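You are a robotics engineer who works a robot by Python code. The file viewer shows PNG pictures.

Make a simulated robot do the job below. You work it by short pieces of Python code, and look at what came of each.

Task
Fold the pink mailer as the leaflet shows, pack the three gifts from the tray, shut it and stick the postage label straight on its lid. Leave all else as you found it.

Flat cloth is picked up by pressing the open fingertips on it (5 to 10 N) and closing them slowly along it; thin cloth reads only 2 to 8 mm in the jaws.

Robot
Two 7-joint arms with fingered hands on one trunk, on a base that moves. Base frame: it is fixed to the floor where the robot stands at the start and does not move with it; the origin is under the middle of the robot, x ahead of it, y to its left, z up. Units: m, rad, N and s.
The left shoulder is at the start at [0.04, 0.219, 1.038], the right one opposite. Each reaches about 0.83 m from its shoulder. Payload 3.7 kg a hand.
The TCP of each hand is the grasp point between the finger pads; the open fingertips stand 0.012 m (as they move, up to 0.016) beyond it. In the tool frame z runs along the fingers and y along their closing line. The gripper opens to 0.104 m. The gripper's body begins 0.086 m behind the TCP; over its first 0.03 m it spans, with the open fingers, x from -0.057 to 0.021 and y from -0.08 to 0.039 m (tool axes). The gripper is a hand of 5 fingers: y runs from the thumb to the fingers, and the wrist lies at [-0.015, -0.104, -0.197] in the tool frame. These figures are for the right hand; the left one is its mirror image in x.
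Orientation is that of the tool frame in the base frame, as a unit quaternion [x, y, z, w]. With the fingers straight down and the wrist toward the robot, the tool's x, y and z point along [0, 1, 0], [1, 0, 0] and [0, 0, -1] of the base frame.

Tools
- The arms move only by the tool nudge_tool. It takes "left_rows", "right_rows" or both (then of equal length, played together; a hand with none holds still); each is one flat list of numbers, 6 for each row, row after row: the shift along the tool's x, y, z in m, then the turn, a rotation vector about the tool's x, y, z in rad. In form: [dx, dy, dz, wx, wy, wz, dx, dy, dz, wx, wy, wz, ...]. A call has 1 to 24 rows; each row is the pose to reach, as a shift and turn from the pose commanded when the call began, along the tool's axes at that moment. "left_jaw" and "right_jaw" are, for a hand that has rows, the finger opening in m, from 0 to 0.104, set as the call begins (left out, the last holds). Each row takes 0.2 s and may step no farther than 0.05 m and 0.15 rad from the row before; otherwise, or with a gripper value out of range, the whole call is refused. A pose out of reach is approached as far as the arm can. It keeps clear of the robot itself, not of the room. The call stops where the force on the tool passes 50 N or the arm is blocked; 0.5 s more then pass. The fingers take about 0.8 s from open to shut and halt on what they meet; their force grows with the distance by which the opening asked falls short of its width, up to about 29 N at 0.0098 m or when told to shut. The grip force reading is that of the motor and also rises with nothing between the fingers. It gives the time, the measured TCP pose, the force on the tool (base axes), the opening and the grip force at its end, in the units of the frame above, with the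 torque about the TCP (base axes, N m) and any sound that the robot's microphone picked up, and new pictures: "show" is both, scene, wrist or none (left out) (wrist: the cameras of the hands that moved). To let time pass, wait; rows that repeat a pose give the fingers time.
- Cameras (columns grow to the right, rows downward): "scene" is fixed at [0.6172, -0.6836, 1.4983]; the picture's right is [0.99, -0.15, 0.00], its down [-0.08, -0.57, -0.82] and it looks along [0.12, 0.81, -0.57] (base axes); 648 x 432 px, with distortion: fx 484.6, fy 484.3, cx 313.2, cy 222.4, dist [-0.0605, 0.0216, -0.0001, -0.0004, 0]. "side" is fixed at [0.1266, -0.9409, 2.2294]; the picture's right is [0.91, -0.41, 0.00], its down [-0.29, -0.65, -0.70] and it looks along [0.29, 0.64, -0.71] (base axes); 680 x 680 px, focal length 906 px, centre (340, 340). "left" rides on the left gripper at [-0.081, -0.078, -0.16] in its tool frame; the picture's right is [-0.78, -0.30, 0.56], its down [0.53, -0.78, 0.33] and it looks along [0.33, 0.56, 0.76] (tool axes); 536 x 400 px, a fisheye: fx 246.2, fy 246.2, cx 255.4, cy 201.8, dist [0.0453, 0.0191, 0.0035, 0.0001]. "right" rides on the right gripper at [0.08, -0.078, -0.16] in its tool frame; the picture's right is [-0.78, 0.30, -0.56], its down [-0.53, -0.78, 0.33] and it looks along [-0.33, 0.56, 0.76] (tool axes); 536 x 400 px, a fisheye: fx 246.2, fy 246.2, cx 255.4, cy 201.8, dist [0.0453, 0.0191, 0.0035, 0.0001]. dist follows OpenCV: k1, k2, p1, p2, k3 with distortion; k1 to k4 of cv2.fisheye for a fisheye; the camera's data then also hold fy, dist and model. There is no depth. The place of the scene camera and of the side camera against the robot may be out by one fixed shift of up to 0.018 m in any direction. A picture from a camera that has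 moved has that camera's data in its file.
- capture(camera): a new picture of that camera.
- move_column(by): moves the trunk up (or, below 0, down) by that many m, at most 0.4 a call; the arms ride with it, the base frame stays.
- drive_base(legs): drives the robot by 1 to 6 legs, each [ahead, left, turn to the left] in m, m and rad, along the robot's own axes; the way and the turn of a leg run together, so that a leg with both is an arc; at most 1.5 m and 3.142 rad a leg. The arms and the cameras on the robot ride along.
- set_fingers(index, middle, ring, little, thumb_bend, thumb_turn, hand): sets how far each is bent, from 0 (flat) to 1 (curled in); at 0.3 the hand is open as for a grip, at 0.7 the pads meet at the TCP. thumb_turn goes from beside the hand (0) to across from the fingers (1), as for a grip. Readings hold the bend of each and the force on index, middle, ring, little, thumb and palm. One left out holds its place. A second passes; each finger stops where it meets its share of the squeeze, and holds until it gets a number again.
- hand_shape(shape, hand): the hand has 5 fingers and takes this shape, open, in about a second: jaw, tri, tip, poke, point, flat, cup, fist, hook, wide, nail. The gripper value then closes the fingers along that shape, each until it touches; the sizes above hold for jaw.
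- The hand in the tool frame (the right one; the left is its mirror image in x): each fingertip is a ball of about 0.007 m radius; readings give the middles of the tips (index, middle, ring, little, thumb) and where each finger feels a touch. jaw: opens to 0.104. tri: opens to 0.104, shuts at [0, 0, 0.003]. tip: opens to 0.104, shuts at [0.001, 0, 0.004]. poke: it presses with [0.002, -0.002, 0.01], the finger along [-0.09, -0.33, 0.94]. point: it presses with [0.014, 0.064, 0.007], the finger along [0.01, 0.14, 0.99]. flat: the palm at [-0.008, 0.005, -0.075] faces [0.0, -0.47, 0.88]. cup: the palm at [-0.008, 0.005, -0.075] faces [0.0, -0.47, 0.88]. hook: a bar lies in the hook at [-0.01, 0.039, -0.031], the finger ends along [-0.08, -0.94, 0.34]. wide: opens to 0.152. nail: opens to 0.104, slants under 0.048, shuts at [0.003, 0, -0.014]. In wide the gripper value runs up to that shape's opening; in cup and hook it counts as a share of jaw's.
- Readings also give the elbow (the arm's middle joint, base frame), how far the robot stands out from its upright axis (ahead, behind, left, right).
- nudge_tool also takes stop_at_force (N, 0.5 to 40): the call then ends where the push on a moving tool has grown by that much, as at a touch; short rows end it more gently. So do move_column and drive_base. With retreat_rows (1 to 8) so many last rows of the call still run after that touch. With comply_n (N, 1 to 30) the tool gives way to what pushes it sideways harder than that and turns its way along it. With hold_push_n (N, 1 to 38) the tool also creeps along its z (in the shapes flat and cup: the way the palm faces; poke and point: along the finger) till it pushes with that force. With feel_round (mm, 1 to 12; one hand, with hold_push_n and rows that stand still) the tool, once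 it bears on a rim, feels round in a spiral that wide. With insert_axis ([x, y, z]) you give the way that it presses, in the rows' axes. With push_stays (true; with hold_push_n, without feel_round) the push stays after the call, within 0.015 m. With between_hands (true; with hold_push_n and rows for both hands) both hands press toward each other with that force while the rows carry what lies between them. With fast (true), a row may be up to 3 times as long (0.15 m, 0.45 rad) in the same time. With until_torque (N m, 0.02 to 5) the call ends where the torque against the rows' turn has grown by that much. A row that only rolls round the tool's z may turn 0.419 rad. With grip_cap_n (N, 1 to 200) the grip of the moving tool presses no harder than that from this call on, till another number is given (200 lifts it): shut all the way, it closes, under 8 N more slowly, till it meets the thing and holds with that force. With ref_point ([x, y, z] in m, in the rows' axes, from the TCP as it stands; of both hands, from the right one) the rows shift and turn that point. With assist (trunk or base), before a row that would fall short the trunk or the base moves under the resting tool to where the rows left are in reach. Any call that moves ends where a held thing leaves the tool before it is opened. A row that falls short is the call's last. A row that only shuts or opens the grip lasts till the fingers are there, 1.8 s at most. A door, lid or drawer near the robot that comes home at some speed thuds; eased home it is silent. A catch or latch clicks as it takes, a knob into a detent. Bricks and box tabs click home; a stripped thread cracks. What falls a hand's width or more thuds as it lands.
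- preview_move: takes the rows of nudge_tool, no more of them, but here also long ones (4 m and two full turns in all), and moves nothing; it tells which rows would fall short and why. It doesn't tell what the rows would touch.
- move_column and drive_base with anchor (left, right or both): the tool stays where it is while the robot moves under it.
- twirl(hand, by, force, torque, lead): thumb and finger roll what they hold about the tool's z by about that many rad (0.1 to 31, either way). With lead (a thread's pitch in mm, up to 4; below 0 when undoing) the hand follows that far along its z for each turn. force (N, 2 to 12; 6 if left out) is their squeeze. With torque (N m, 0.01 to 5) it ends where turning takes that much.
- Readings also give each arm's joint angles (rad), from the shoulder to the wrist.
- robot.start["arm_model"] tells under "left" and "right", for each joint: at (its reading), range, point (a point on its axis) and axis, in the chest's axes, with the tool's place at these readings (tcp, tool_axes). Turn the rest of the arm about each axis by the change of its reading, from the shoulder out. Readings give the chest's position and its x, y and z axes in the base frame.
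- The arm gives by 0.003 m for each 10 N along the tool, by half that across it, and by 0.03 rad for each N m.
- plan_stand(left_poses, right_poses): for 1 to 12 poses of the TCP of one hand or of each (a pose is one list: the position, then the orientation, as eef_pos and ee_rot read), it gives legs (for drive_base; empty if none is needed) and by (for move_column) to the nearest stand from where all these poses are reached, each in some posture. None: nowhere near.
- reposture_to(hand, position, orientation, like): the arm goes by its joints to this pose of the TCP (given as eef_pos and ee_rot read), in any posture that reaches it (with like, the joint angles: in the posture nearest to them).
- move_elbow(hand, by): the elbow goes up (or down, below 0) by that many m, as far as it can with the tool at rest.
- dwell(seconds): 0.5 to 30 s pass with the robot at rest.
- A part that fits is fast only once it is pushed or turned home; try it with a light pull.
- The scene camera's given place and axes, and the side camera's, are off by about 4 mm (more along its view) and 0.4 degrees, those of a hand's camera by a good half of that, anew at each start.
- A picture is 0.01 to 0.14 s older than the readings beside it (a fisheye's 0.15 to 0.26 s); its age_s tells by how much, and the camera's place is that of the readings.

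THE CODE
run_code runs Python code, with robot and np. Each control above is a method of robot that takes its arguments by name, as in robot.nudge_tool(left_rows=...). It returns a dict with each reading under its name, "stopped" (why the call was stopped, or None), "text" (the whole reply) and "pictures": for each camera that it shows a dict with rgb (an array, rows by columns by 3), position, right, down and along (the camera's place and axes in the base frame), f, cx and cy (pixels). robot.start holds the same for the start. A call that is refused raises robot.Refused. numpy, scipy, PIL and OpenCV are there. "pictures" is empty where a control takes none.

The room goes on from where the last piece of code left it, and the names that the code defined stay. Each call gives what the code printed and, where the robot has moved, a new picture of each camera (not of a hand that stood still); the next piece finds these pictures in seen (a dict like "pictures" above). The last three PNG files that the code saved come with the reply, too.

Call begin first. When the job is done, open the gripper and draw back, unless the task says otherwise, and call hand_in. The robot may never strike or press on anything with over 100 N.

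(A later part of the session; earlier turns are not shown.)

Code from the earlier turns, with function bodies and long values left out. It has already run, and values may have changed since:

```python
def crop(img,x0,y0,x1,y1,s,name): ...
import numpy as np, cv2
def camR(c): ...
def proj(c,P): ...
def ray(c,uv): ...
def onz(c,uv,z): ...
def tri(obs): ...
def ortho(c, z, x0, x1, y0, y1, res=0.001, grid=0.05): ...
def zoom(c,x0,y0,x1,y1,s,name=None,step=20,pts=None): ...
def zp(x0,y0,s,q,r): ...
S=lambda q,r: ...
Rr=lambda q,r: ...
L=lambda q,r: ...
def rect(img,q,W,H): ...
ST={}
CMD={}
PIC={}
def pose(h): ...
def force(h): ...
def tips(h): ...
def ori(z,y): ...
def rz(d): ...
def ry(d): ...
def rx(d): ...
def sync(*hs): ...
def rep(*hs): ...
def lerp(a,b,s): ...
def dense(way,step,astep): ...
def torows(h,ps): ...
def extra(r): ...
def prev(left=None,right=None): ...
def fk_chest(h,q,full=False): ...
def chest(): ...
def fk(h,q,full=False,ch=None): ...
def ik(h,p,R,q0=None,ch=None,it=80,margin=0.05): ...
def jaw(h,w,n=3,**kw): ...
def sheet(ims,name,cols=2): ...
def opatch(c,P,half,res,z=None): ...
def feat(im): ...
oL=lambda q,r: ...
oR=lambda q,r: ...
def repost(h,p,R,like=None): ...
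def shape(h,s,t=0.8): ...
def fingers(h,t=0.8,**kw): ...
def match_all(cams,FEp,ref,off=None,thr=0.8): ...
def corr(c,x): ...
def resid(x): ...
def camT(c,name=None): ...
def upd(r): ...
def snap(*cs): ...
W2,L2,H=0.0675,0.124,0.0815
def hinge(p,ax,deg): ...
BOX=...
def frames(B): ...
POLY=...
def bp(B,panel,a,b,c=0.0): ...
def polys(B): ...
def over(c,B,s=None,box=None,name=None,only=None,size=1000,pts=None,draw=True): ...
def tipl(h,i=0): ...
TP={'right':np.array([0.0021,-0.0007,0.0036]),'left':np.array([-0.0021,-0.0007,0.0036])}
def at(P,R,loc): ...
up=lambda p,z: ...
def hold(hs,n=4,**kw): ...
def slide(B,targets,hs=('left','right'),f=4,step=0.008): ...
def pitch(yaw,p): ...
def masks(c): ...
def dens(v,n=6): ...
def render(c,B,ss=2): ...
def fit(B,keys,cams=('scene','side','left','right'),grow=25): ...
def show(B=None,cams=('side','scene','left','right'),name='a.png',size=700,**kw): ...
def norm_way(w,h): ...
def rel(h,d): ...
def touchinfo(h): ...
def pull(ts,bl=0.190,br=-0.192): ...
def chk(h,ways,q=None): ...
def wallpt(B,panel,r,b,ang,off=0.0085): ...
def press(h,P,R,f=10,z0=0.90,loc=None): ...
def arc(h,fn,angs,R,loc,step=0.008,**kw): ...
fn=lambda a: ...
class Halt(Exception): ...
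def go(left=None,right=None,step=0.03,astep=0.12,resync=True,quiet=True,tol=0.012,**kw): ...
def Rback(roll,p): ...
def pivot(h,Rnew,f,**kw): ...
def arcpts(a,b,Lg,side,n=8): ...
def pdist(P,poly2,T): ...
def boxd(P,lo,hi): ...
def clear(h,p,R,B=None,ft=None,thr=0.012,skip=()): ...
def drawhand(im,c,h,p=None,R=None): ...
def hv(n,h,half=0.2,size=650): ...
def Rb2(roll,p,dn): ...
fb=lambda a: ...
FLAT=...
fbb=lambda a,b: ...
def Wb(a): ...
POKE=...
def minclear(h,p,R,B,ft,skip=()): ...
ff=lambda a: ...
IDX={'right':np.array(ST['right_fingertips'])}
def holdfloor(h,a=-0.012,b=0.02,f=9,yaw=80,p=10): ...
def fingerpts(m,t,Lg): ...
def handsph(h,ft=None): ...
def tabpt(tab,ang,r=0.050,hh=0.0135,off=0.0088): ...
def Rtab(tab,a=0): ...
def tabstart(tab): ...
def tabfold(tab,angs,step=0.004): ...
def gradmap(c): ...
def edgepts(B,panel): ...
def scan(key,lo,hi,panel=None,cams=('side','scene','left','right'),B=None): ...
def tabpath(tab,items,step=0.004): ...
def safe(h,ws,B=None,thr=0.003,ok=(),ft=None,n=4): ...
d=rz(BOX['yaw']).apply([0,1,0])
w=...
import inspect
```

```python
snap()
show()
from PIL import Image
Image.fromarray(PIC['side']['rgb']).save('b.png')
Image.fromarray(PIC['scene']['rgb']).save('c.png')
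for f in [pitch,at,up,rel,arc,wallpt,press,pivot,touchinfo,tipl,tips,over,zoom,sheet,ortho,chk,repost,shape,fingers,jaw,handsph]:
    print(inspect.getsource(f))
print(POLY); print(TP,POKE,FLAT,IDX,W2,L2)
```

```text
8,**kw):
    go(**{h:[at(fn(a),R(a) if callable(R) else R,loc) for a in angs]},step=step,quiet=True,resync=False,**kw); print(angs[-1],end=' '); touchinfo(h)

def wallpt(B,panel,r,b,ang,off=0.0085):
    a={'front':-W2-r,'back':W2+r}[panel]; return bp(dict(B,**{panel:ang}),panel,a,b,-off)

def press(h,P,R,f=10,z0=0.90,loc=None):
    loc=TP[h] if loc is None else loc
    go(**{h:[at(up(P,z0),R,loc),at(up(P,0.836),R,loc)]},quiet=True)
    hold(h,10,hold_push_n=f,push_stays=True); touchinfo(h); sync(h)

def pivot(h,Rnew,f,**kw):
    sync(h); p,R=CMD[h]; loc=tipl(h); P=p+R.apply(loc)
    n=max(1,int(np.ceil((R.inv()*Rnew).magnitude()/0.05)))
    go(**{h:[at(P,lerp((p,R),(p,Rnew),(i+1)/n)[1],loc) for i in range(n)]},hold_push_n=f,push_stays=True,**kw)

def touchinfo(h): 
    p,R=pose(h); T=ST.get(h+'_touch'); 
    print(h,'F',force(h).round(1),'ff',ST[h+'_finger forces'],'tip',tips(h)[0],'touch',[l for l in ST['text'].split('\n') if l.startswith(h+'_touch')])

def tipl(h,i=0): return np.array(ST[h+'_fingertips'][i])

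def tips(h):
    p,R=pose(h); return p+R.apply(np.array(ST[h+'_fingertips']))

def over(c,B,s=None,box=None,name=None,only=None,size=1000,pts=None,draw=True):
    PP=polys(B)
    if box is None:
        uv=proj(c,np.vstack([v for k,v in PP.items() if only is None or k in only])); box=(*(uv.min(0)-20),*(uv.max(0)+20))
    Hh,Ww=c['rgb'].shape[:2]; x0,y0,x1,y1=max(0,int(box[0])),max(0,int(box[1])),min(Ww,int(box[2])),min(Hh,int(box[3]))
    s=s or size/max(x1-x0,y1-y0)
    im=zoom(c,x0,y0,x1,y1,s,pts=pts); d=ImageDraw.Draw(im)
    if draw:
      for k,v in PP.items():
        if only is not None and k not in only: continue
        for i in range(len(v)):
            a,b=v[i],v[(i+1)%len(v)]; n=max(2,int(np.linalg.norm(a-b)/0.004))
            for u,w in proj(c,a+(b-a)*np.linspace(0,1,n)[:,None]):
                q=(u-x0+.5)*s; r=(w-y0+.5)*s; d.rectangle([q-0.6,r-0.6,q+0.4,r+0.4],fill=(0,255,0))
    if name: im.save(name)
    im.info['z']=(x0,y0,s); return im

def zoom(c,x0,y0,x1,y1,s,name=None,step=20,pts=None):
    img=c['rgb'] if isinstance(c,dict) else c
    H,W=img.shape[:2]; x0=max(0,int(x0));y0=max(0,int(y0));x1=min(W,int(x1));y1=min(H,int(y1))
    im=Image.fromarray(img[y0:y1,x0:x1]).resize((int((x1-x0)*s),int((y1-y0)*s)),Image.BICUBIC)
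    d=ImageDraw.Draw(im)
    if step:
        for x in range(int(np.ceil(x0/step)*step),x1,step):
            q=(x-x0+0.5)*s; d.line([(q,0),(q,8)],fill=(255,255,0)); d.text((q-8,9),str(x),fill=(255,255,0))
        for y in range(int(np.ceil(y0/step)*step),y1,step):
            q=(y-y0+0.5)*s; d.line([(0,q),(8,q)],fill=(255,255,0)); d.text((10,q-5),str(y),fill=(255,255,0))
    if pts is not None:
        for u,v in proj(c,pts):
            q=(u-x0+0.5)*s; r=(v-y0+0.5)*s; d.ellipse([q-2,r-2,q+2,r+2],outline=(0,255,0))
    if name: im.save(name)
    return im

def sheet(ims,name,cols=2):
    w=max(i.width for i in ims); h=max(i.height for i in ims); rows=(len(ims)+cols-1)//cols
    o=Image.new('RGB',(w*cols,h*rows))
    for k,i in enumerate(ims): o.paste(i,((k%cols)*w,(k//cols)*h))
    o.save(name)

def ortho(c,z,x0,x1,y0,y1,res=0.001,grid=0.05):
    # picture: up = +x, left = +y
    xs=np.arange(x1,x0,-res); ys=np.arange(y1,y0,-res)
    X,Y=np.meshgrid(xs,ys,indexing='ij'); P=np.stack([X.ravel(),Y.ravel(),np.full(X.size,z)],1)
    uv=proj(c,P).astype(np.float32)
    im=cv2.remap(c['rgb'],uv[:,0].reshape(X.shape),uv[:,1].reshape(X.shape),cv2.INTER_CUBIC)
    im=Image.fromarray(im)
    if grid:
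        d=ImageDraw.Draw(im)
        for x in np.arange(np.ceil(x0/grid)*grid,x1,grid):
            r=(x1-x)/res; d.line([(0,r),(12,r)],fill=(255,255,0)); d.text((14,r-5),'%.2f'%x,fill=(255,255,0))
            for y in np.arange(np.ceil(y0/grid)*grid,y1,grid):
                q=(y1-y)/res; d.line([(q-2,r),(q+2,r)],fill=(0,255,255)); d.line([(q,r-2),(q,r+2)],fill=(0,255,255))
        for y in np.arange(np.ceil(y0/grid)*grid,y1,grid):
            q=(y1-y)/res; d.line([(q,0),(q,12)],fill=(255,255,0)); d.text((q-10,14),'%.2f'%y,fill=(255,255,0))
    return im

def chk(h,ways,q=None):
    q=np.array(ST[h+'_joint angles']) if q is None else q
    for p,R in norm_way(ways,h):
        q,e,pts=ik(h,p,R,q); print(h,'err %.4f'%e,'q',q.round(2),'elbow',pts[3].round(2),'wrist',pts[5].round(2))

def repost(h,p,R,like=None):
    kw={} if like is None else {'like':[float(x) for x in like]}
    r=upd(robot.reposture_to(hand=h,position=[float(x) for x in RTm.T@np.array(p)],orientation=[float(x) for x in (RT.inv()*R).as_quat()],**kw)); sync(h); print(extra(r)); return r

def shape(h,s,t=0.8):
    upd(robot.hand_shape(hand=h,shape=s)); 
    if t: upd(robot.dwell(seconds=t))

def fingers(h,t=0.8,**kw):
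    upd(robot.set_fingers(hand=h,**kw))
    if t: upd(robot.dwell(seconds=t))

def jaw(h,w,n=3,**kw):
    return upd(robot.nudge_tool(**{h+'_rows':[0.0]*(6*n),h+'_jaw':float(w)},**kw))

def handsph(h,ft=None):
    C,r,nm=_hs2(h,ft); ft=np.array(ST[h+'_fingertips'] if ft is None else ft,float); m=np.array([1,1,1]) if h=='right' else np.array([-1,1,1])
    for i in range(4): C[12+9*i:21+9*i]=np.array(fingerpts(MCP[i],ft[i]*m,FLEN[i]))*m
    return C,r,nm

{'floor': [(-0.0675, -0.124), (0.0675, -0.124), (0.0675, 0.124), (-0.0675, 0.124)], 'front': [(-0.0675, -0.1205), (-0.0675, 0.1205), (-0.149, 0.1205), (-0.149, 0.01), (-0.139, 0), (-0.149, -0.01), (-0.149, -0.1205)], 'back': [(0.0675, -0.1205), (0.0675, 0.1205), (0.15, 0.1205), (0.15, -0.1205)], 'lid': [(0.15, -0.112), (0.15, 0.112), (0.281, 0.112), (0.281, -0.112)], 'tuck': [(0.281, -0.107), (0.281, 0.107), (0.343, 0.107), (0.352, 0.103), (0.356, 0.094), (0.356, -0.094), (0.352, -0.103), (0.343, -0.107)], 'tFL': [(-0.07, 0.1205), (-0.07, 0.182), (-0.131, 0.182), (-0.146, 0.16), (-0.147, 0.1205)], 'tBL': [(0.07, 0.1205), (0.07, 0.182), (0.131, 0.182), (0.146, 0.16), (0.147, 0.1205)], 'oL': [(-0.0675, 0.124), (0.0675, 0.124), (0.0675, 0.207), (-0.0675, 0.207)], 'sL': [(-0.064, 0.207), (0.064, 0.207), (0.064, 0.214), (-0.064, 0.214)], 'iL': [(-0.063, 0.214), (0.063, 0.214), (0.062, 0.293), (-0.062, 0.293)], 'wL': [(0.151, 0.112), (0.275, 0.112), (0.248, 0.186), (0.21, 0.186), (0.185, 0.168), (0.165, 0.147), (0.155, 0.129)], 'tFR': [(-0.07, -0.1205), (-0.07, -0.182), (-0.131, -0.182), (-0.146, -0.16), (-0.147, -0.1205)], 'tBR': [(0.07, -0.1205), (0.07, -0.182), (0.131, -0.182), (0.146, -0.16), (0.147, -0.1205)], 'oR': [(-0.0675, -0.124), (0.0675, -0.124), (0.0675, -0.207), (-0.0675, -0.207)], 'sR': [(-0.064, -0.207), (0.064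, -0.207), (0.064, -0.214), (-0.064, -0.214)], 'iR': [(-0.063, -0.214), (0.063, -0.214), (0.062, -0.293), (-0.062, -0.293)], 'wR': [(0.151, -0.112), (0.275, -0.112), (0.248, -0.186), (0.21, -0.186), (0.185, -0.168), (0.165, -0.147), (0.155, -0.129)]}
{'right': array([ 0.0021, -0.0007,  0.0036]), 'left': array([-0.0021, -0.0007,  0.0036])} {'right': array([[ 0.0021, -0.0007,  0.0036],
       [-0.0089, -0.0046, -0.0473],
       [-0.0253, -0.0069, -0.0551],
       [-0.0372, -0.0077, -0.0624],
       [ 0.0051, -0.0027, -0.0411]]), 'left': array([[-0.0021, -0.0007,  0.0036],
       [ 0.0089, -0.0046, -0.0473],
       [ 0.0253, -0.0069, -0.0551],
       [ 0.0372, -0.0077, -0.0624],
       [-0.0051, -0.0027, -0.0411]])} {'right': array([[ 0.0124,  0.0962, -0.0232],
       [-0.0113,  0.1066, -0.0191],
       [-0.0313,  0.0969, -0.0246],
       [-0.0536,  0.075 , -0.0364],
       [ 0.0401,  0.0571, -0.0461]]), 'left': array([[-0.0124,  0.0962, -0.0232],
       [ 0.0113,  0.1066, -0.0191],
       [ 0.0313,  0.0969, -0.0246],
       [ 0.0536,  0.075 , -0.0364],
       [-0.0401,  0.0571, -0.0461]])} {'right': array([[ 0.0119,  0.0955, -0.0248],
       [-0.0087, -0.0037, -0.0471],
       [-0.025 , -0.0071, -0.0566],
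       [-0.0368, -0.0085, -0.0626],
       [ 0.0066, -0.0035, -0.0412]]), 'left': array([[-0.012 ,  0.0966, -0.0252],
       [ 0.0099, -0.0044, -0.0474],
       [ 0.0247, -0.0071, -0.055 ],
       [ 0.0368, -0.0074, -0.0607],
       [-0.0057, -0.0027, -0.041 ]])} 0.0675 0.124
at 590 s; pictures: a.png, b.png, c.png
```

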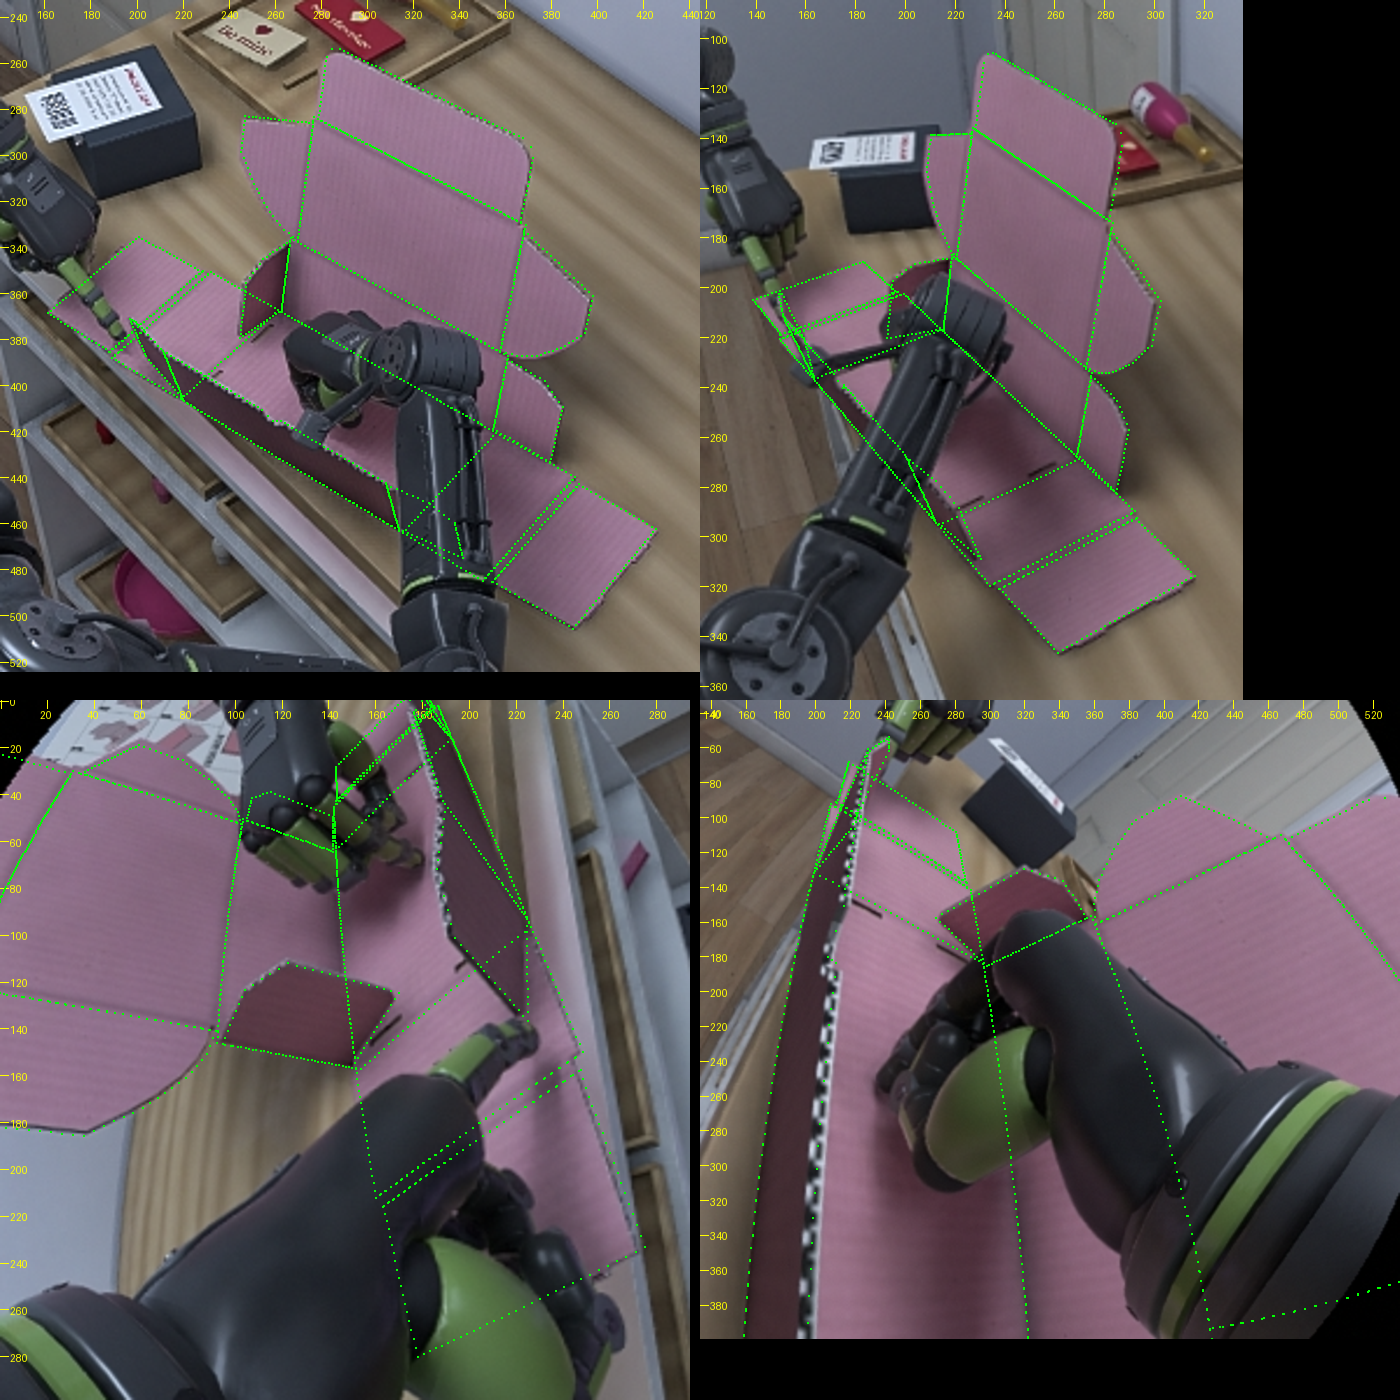

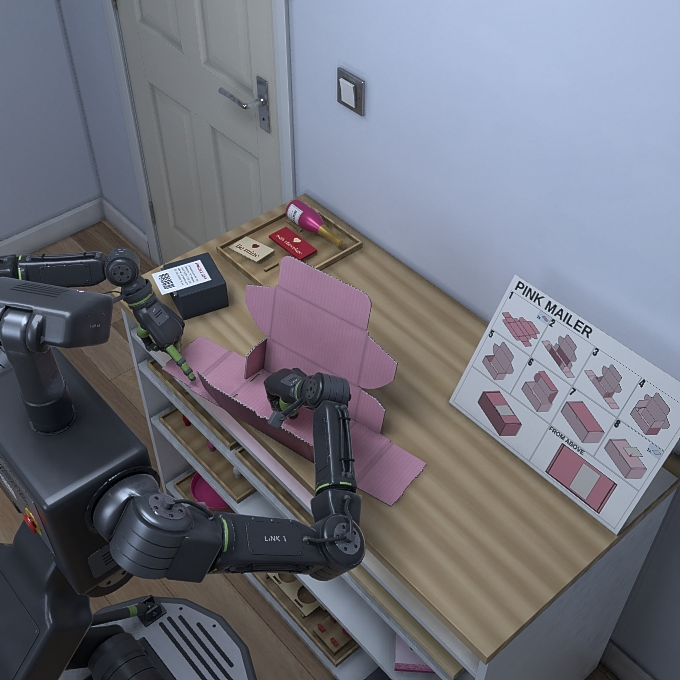

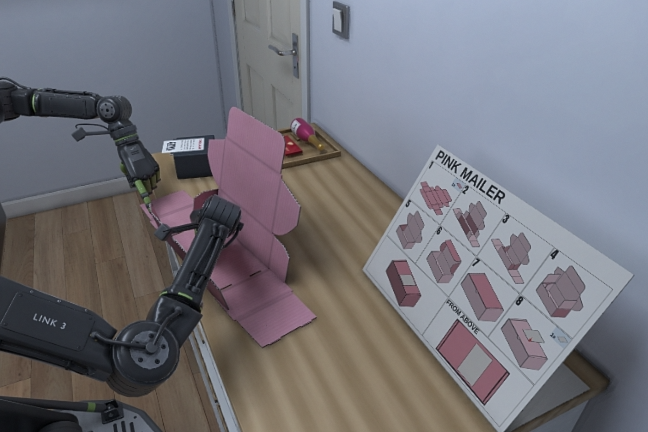

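```python
def tabpt2(tab,ang,r,hh,wall,off=0.0088):
    sa=-1 if tab[1]=='F' else 1; sb=1 if tab[2]=='L' else -1
    return bp(dict(BOX,**{('front' if tab[1]=='F' else 'back'):wall,tab:ang}),tab,sa*(W2+hh),sb*(0.1205+r),-off)
def tabgo(tab,items,step=0.004,**kw):
    h='right' if tab[2]=='R' else 'left'
    go(**{h:[at(tabpt2(tab,a,r,hh,w),Rtab(tab,a),IDX[h][0]) for a,r,hh,w in items]},step=step,astep=0.06,resync=False,**kw); print(items[-1],end=' '); touchinfo(h)
def inbox(P,B=None):
    M=frames(B or BOX)['floor']; return (np.asarray(P)-M[:3,3])@M[:3,:3]
print(inbox(tips('left')[0]), inbox(tabpt2('tFL',5,0.043,0.026,79)), tipl('left'))
sync('left')
for it in [(5,.043,.026,79),(30,.043,.026,82),(60,.042,.028,84),(90,.042,.030,86),(114,.043,.028,88),(130,.044,.025,88)]:
    print(it,inbox(tabpt2('tFL',*it)),clear('left',*at(tabpt2('tFL',*it),Rtab('tFL',it[0]),IDX['left'][0]),B=dict(BOX,tFL=it[0],front=it[3])))
```

```text
[-0.0573  0.2048  0.026 ] [-0.0774  0.1641  0.0246] [-0.0116  0.0958 -0.025 ]
(5, 0.043, 0.026, 79) [-0.0774  0.1641  0.0246] tFL-index -3
(30, 0.043, 0.026, 82) [-0.0574  0.1621  0.0277] tFL-index 0
(60, 0.042, 0.028, 84) [-0.0386  0.1491  0.0312] tFL-indexT 1
(90, 0.042, 0.03, 86) [-0.0277  0.1293  0.0329] tFL-indexT 1
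(114, 0.043, 0.028, 88) [-0.0256  0.111   0.0295] tFL-indexT 1
(130, 0.044, 0.025, 88) [-0.029   0.099   0.0264] tFL-indexT 1
at 590 s; pictures: none, as the robot has not moved
```

```python
h='left'; R=Rtab('tFL',0)
go(left=[at(bp(BOX,'floor',-0.088,0.205,0.028),R,IDX[h][0]),at(bp(BOX,'floor',-0.086,0.165,0.027),R,IDX[h][0])],step=0.008)
touchinfo(h); print(inbox(tips(h)[0]))
tabgo('tFL',[(10,.043,.026,79),(20,.043,.026,81),(30,.043,.026,82)]); print(inbox(tips(h)[0]))
tabgo('tFL',[(45,.043,.027,83),(60,.042,.028,84)]); print(inbox(tips(h)[0]))
snap(); B=dict(BOX,tFL=60); fit(B,['x','y','yaw','front','back']); scan('tFL',20,100,B=B); show(B)
```

```text
left F [ 0.1 -0.6 -0.2] ff [0.0, 0.1, 0.0, 0.0, 0.0, 0.0] tip [0.4379 0.1758 0.8502] touch []
[-0.0867  0.1648  0.0292]
(30, 0.043, 0.026, 82) left F [ 0.3  0.5 -0.4] ff [0.8, 0.0, 0.1, 0.0, 0.0, 0.0] tip [0.4663 0.1808 0.8488] touch ['left_touch: [[-0.0074, 0.104, -0.0247], -, -, -, -]']
[-0.0579  0.1633  0.0278]
(60, 0.042, 0.028, 84) left F [-0.2  1.7  1. ] ff [1.1, 0.0, 0.0, 0.0, 0.0, 0.0] tip [0.4919 0.1736 0.8561] touch ['left_touch: [[-0.0041, 0.1058, -0.0274], -, -, -, -]']
[-0.0345  0.1506  0.0351]
{'x': 0.5598, 'y': 0.0353, 'yaw': 12.5301, 'front': 90.5658, 'back': 76.9297} 9056 -> 7619
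tFL 62.0 {'side': (62.0, 0.96), 'scene': (62.0, 0.73), 'left': (60.0, 0.79), 'right': (62.0, 0.69)}
at 598 s; pictures: scene, left, side, a.png
```

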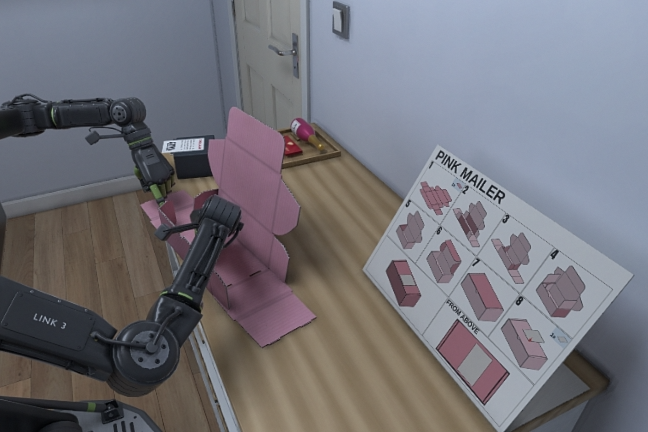

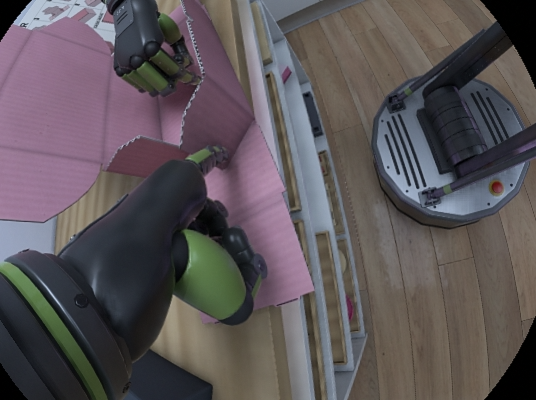

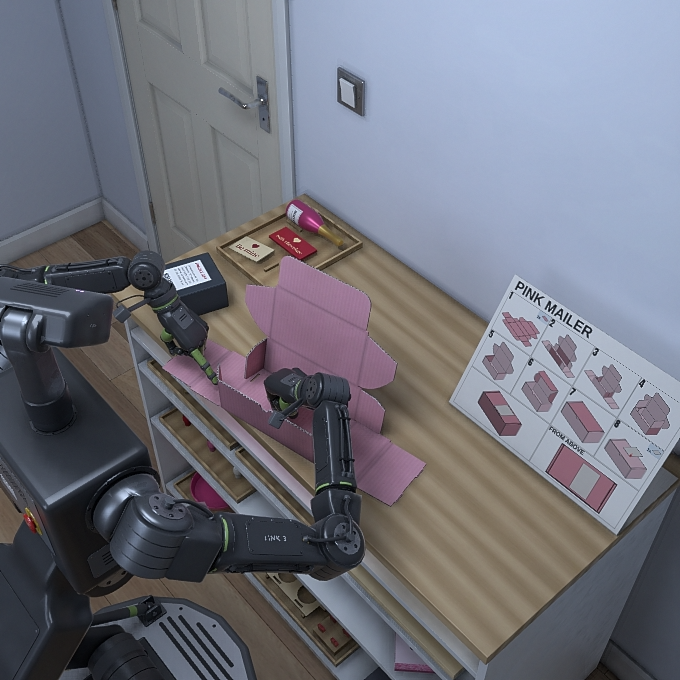

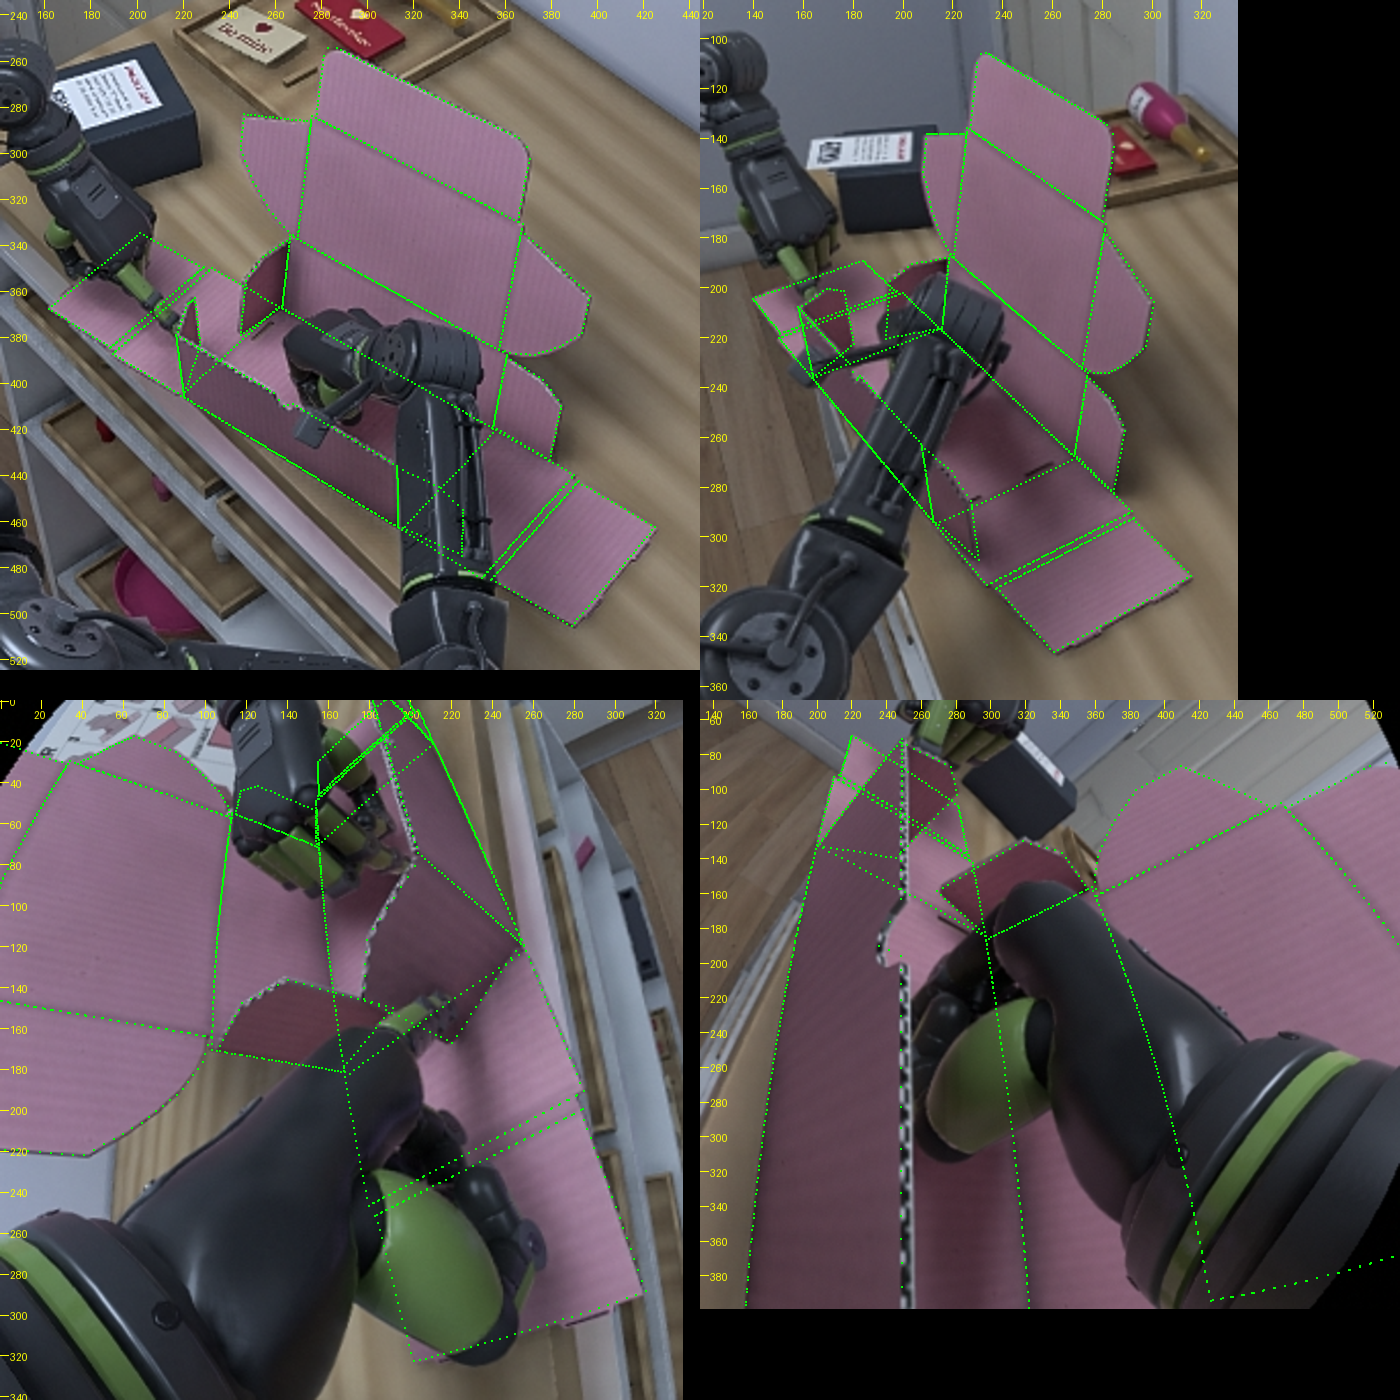

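```python
BOX.update(B); BOX['tFL']=62
tabgo('tFL',[(75,.039,.031,89),(88,.039,.031,89)]); print(inbox(tips(h)[0]))
tabgo('tFL',[(100,.041,.030,89),(114,.043,.028,89)]); print(inbox(tips(h)[0]))
snap(); B=dict(BOX,tFL=110); fit(B,['x','y','yaw','front']); scan('tFL',80,140,B=B); show(B,only=['tFL','tBL','front'])
```

```text
(88, 0.039, 0.031, 89) left F [-0.8  0.2 -0.2] ff [1.5, 0.0, 0.0, 0.1, 0.0, 0.0] tip [0.5025 0.149  0.8616] touch ['left_touch: [[-0.0221, 0.1114, -0.0358], -, -, -, -]']
[-0.0313  0.1235  0.0406]
(114, 0.043, 0.028, 89) left F [-0.9  1.   0.3] ff [0.6, 0.1, 0.0, 0.0, 0.0, 0.0] tip [0.515  0.1443 0.8469] touch ['left_touch: [[-0.0125, 0.1019, -0.0203], -, -, -, -]']
[-0.0201  0.1161  0.0259]
{'x': 0.5587, 'y': 0.0364, 'yaw': 12.3867, 'front': 84.7377} 9863 -> 9393
tFL 103.0 {'side': (103.0, 0.94), 'scene': (119.0, 0.78), 'left': (103.0, 0.8), 'right': (105.0, 0.71)}
at 603 s; pictures: scene, left, side, a.png
```

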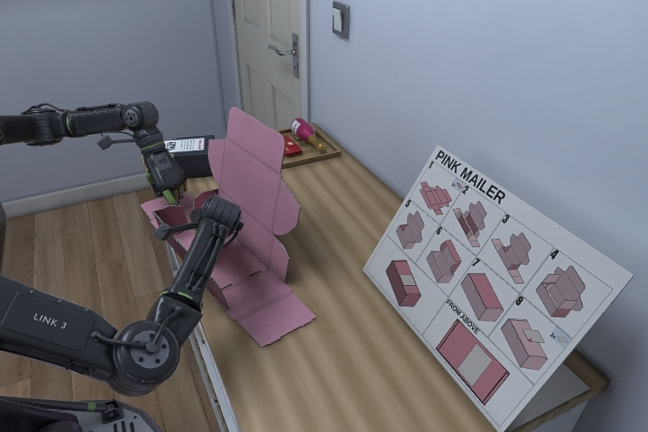

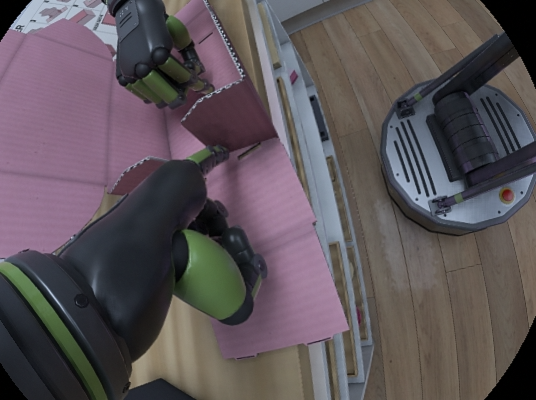

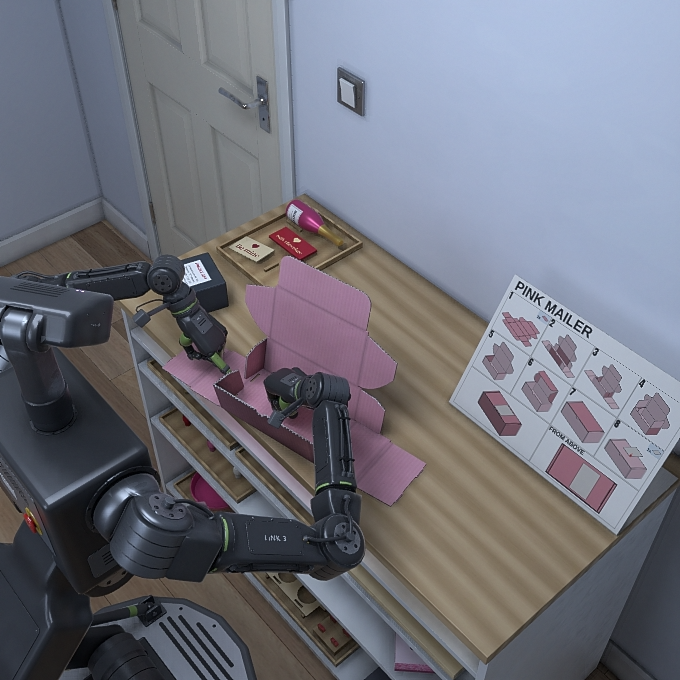

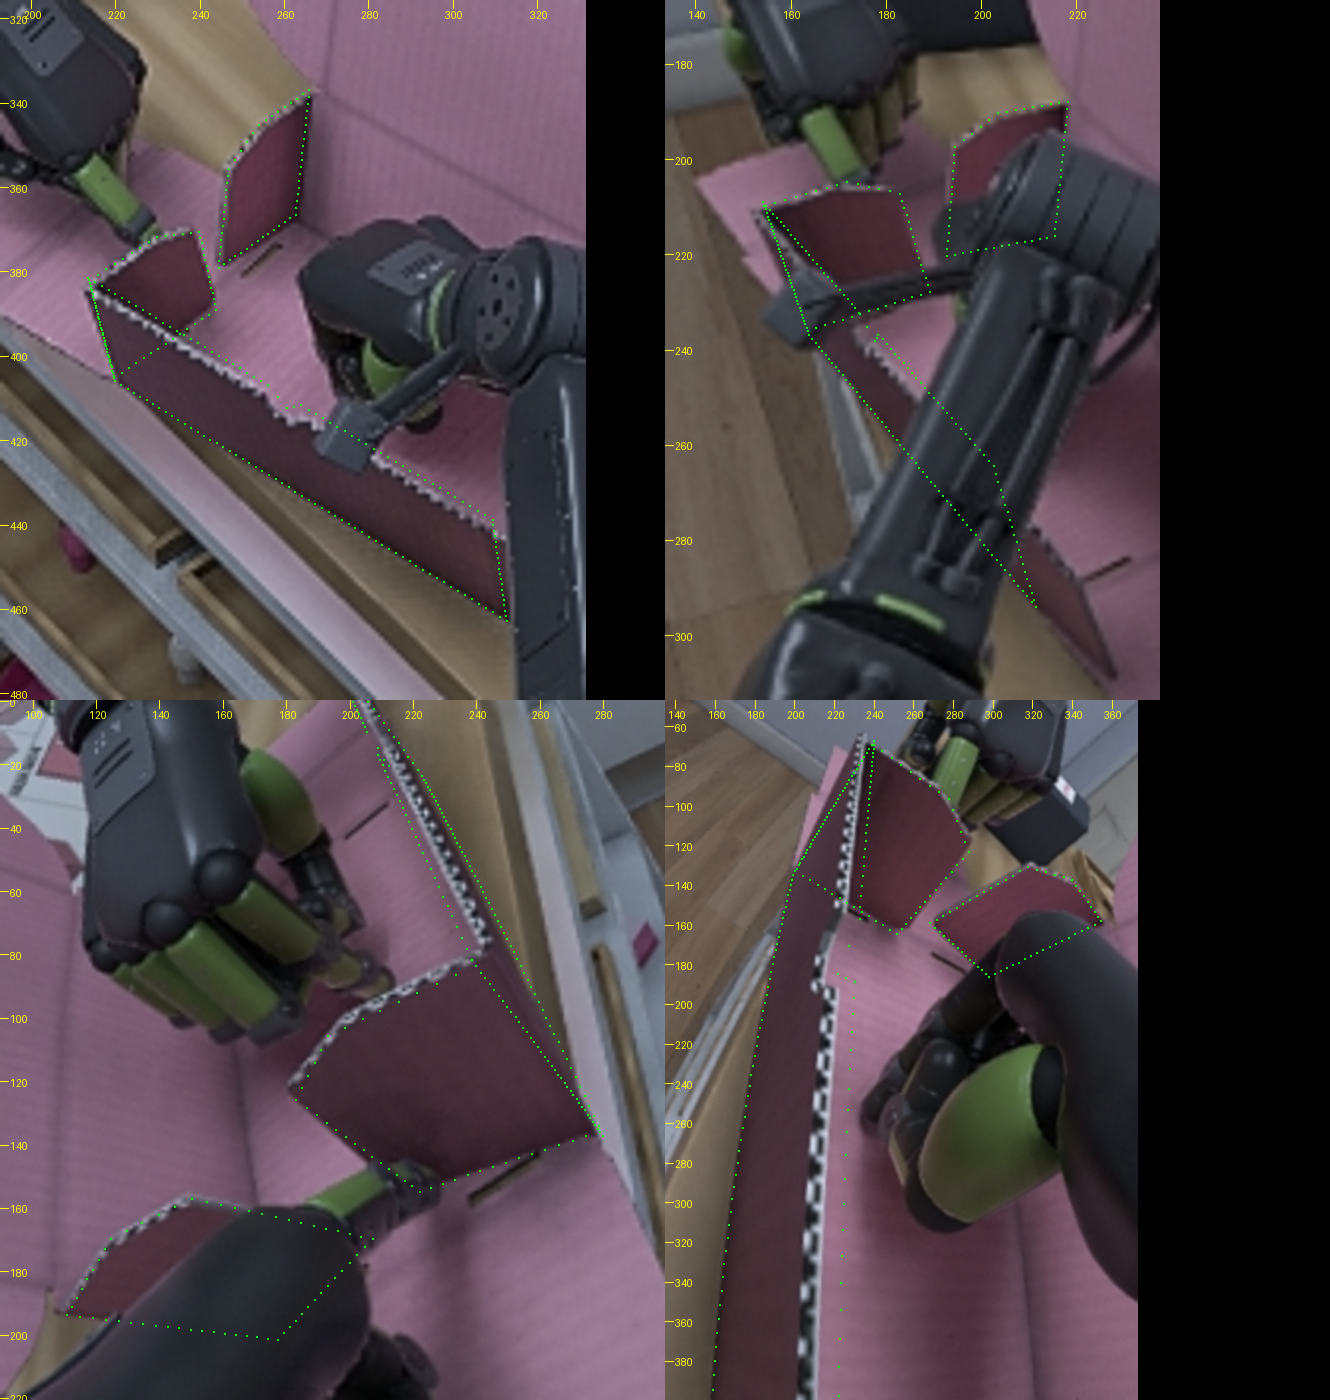

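```python
tabgo('tFL',[(124,.042,.026,84),(133,.042,.024,82)]); print(inbox(tips(h)[0]))
snap(); B=dict(BOX,tFL=125); scan('front',65,92,B=B); scan('tFL',100,150,B=B); show(B,only=['tFL','tBL','front'])
```

```text
(133, 0.042, 0.024, 82) left F [ 0.9  1.4 -0.3] ff [1.8, 0.0, 0.0, 0.0, 0.0, 0.1] tip [0.4987 0.1305 0.8479] touch ['left_touch: [[-0.0212, 0.1003, -0.0218], -, -, -, -]']
[-0.039   0.1062  0.0269]
front 76.0 {'side': (76.0, 0.86), 'scene': (77.0, 0.59), 'left': (78.0, 0.72), 'right': (76.0, 0.86)}
tFL 129.0 {'side': (131.0, 0.87), 'scene': (122.0, 0.57), 'left': (129.0, 0.94), 'right': (125.0, 0.77)}
at 605 s; pictures: scene, left, side, a.png
```

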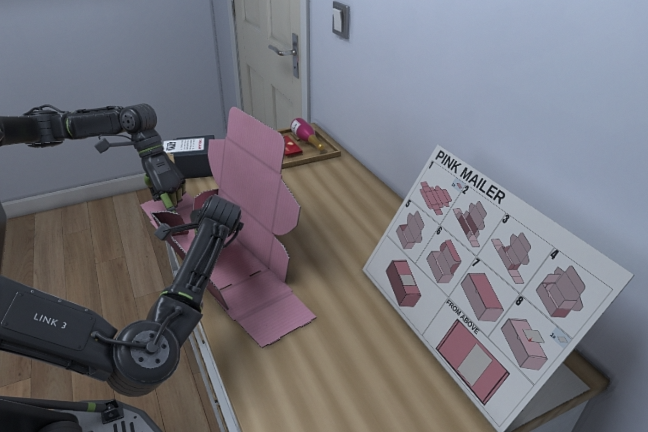

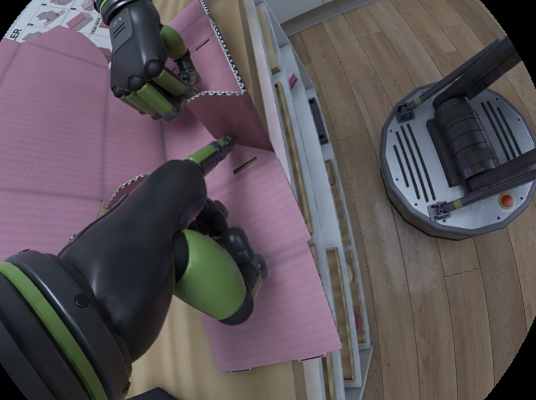

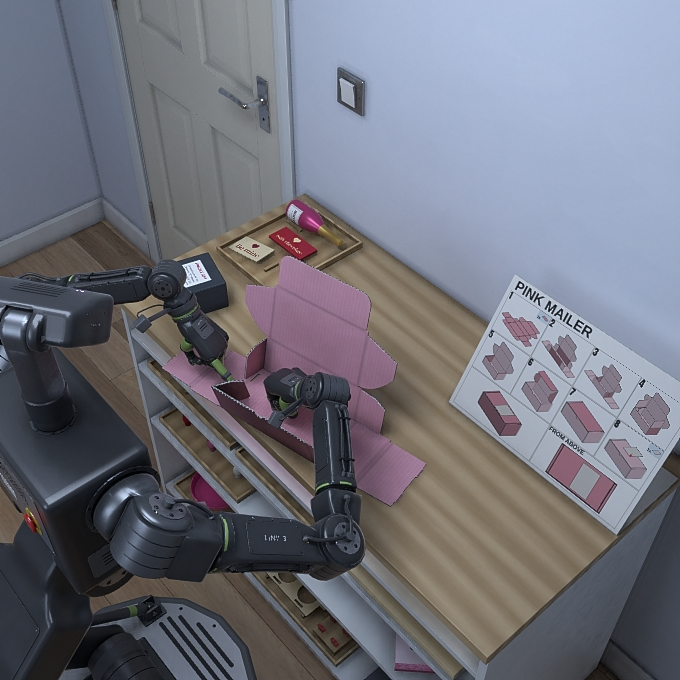

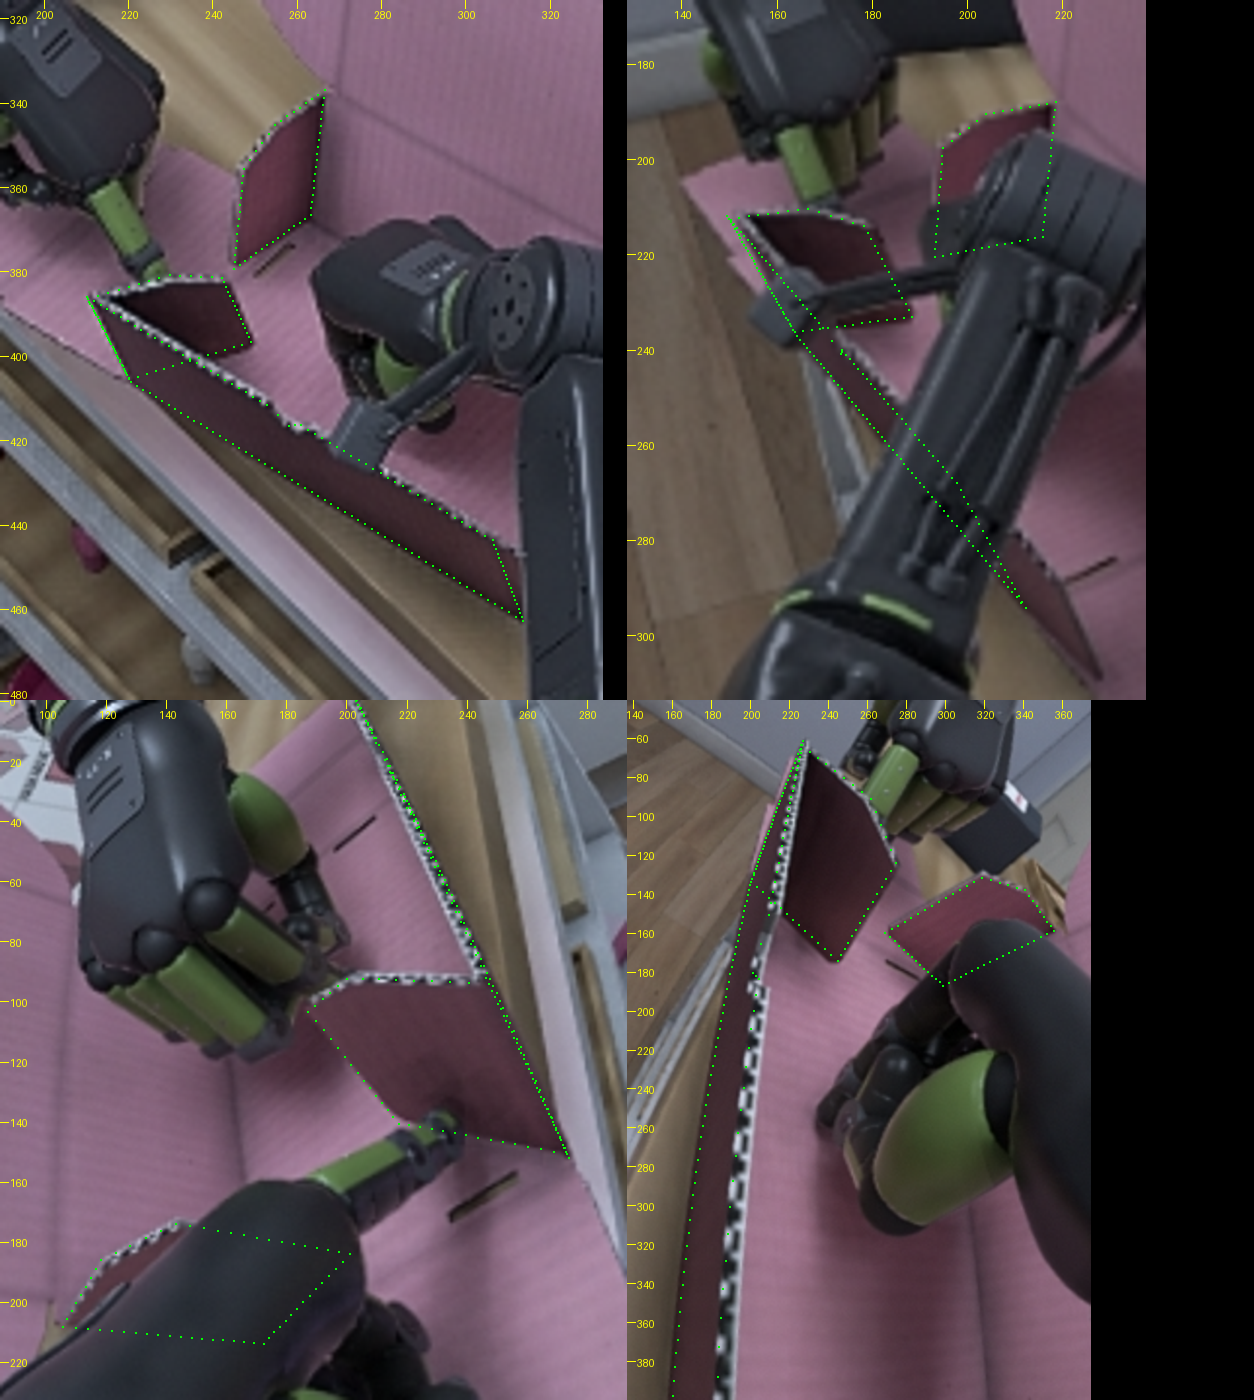

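```python
tabgo('tFL',[(110,.042,.028,84),(90,.040,.030,86),(70,.040,.032,86)],step=0.006)
sync('left'); p,R=pose('left')
go(left=(p+rz(BOX['yaw']).apply([0,0.04,0.02]),R))
snap(); scan('front',65,92); scan('tFL',70,130); scan('back',65,92); scan('tBL',70,110); show()
```

```text
(70, 0.04, 0.032, 86) left F [0.3 0.5 0. ] ff [0.1, 0.1, 0.0, 0.0, 0.0, 0.1] tip [0.4942 0.1699 0.8579] touch []
front 78.0 {'side': (78.0, 1.0), 'scene': (78.0, 0.67), 'left': (81.0, 0.56), 'right': (78.0, 0.91)}
tFL 99.0 {'side': (98.0, 1.13), 'scene': (99.0, 1.12), 'left': (89.0, 0.92), 'right': (101.0, 0.95)}
Traceback (most recent call last):
  File "code85", line 4, in <module>
    snap(); scan('front',65,92); scan('tFL',70,130); scan('back',65,92); scan('tBL',70,110); show()
                                                     ~~~~^^^^^^^^^^^^^^
  File "code73", line 18, in scan
    uv=proj(PIC[n],edgepts(dict(B,**{key:a}),panel or key)).astype(np.float32)
                   ~~~~~~~^^^^^^^^^^^^^^^^^^^^^^^^^^^^^^^^
  File "code73", line 11, in edgepts
    e=[(2,3),(5,6)] if panel=='front' else [(i,i+1) for i in range(1,7)]+[(7,0)] if panel=='tuck' else ed[panel[0]]
                                                                                                       ~~^^^^^^^^^^
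KeyError: 'b'
at 610 s; pictures: scene, left, side
```

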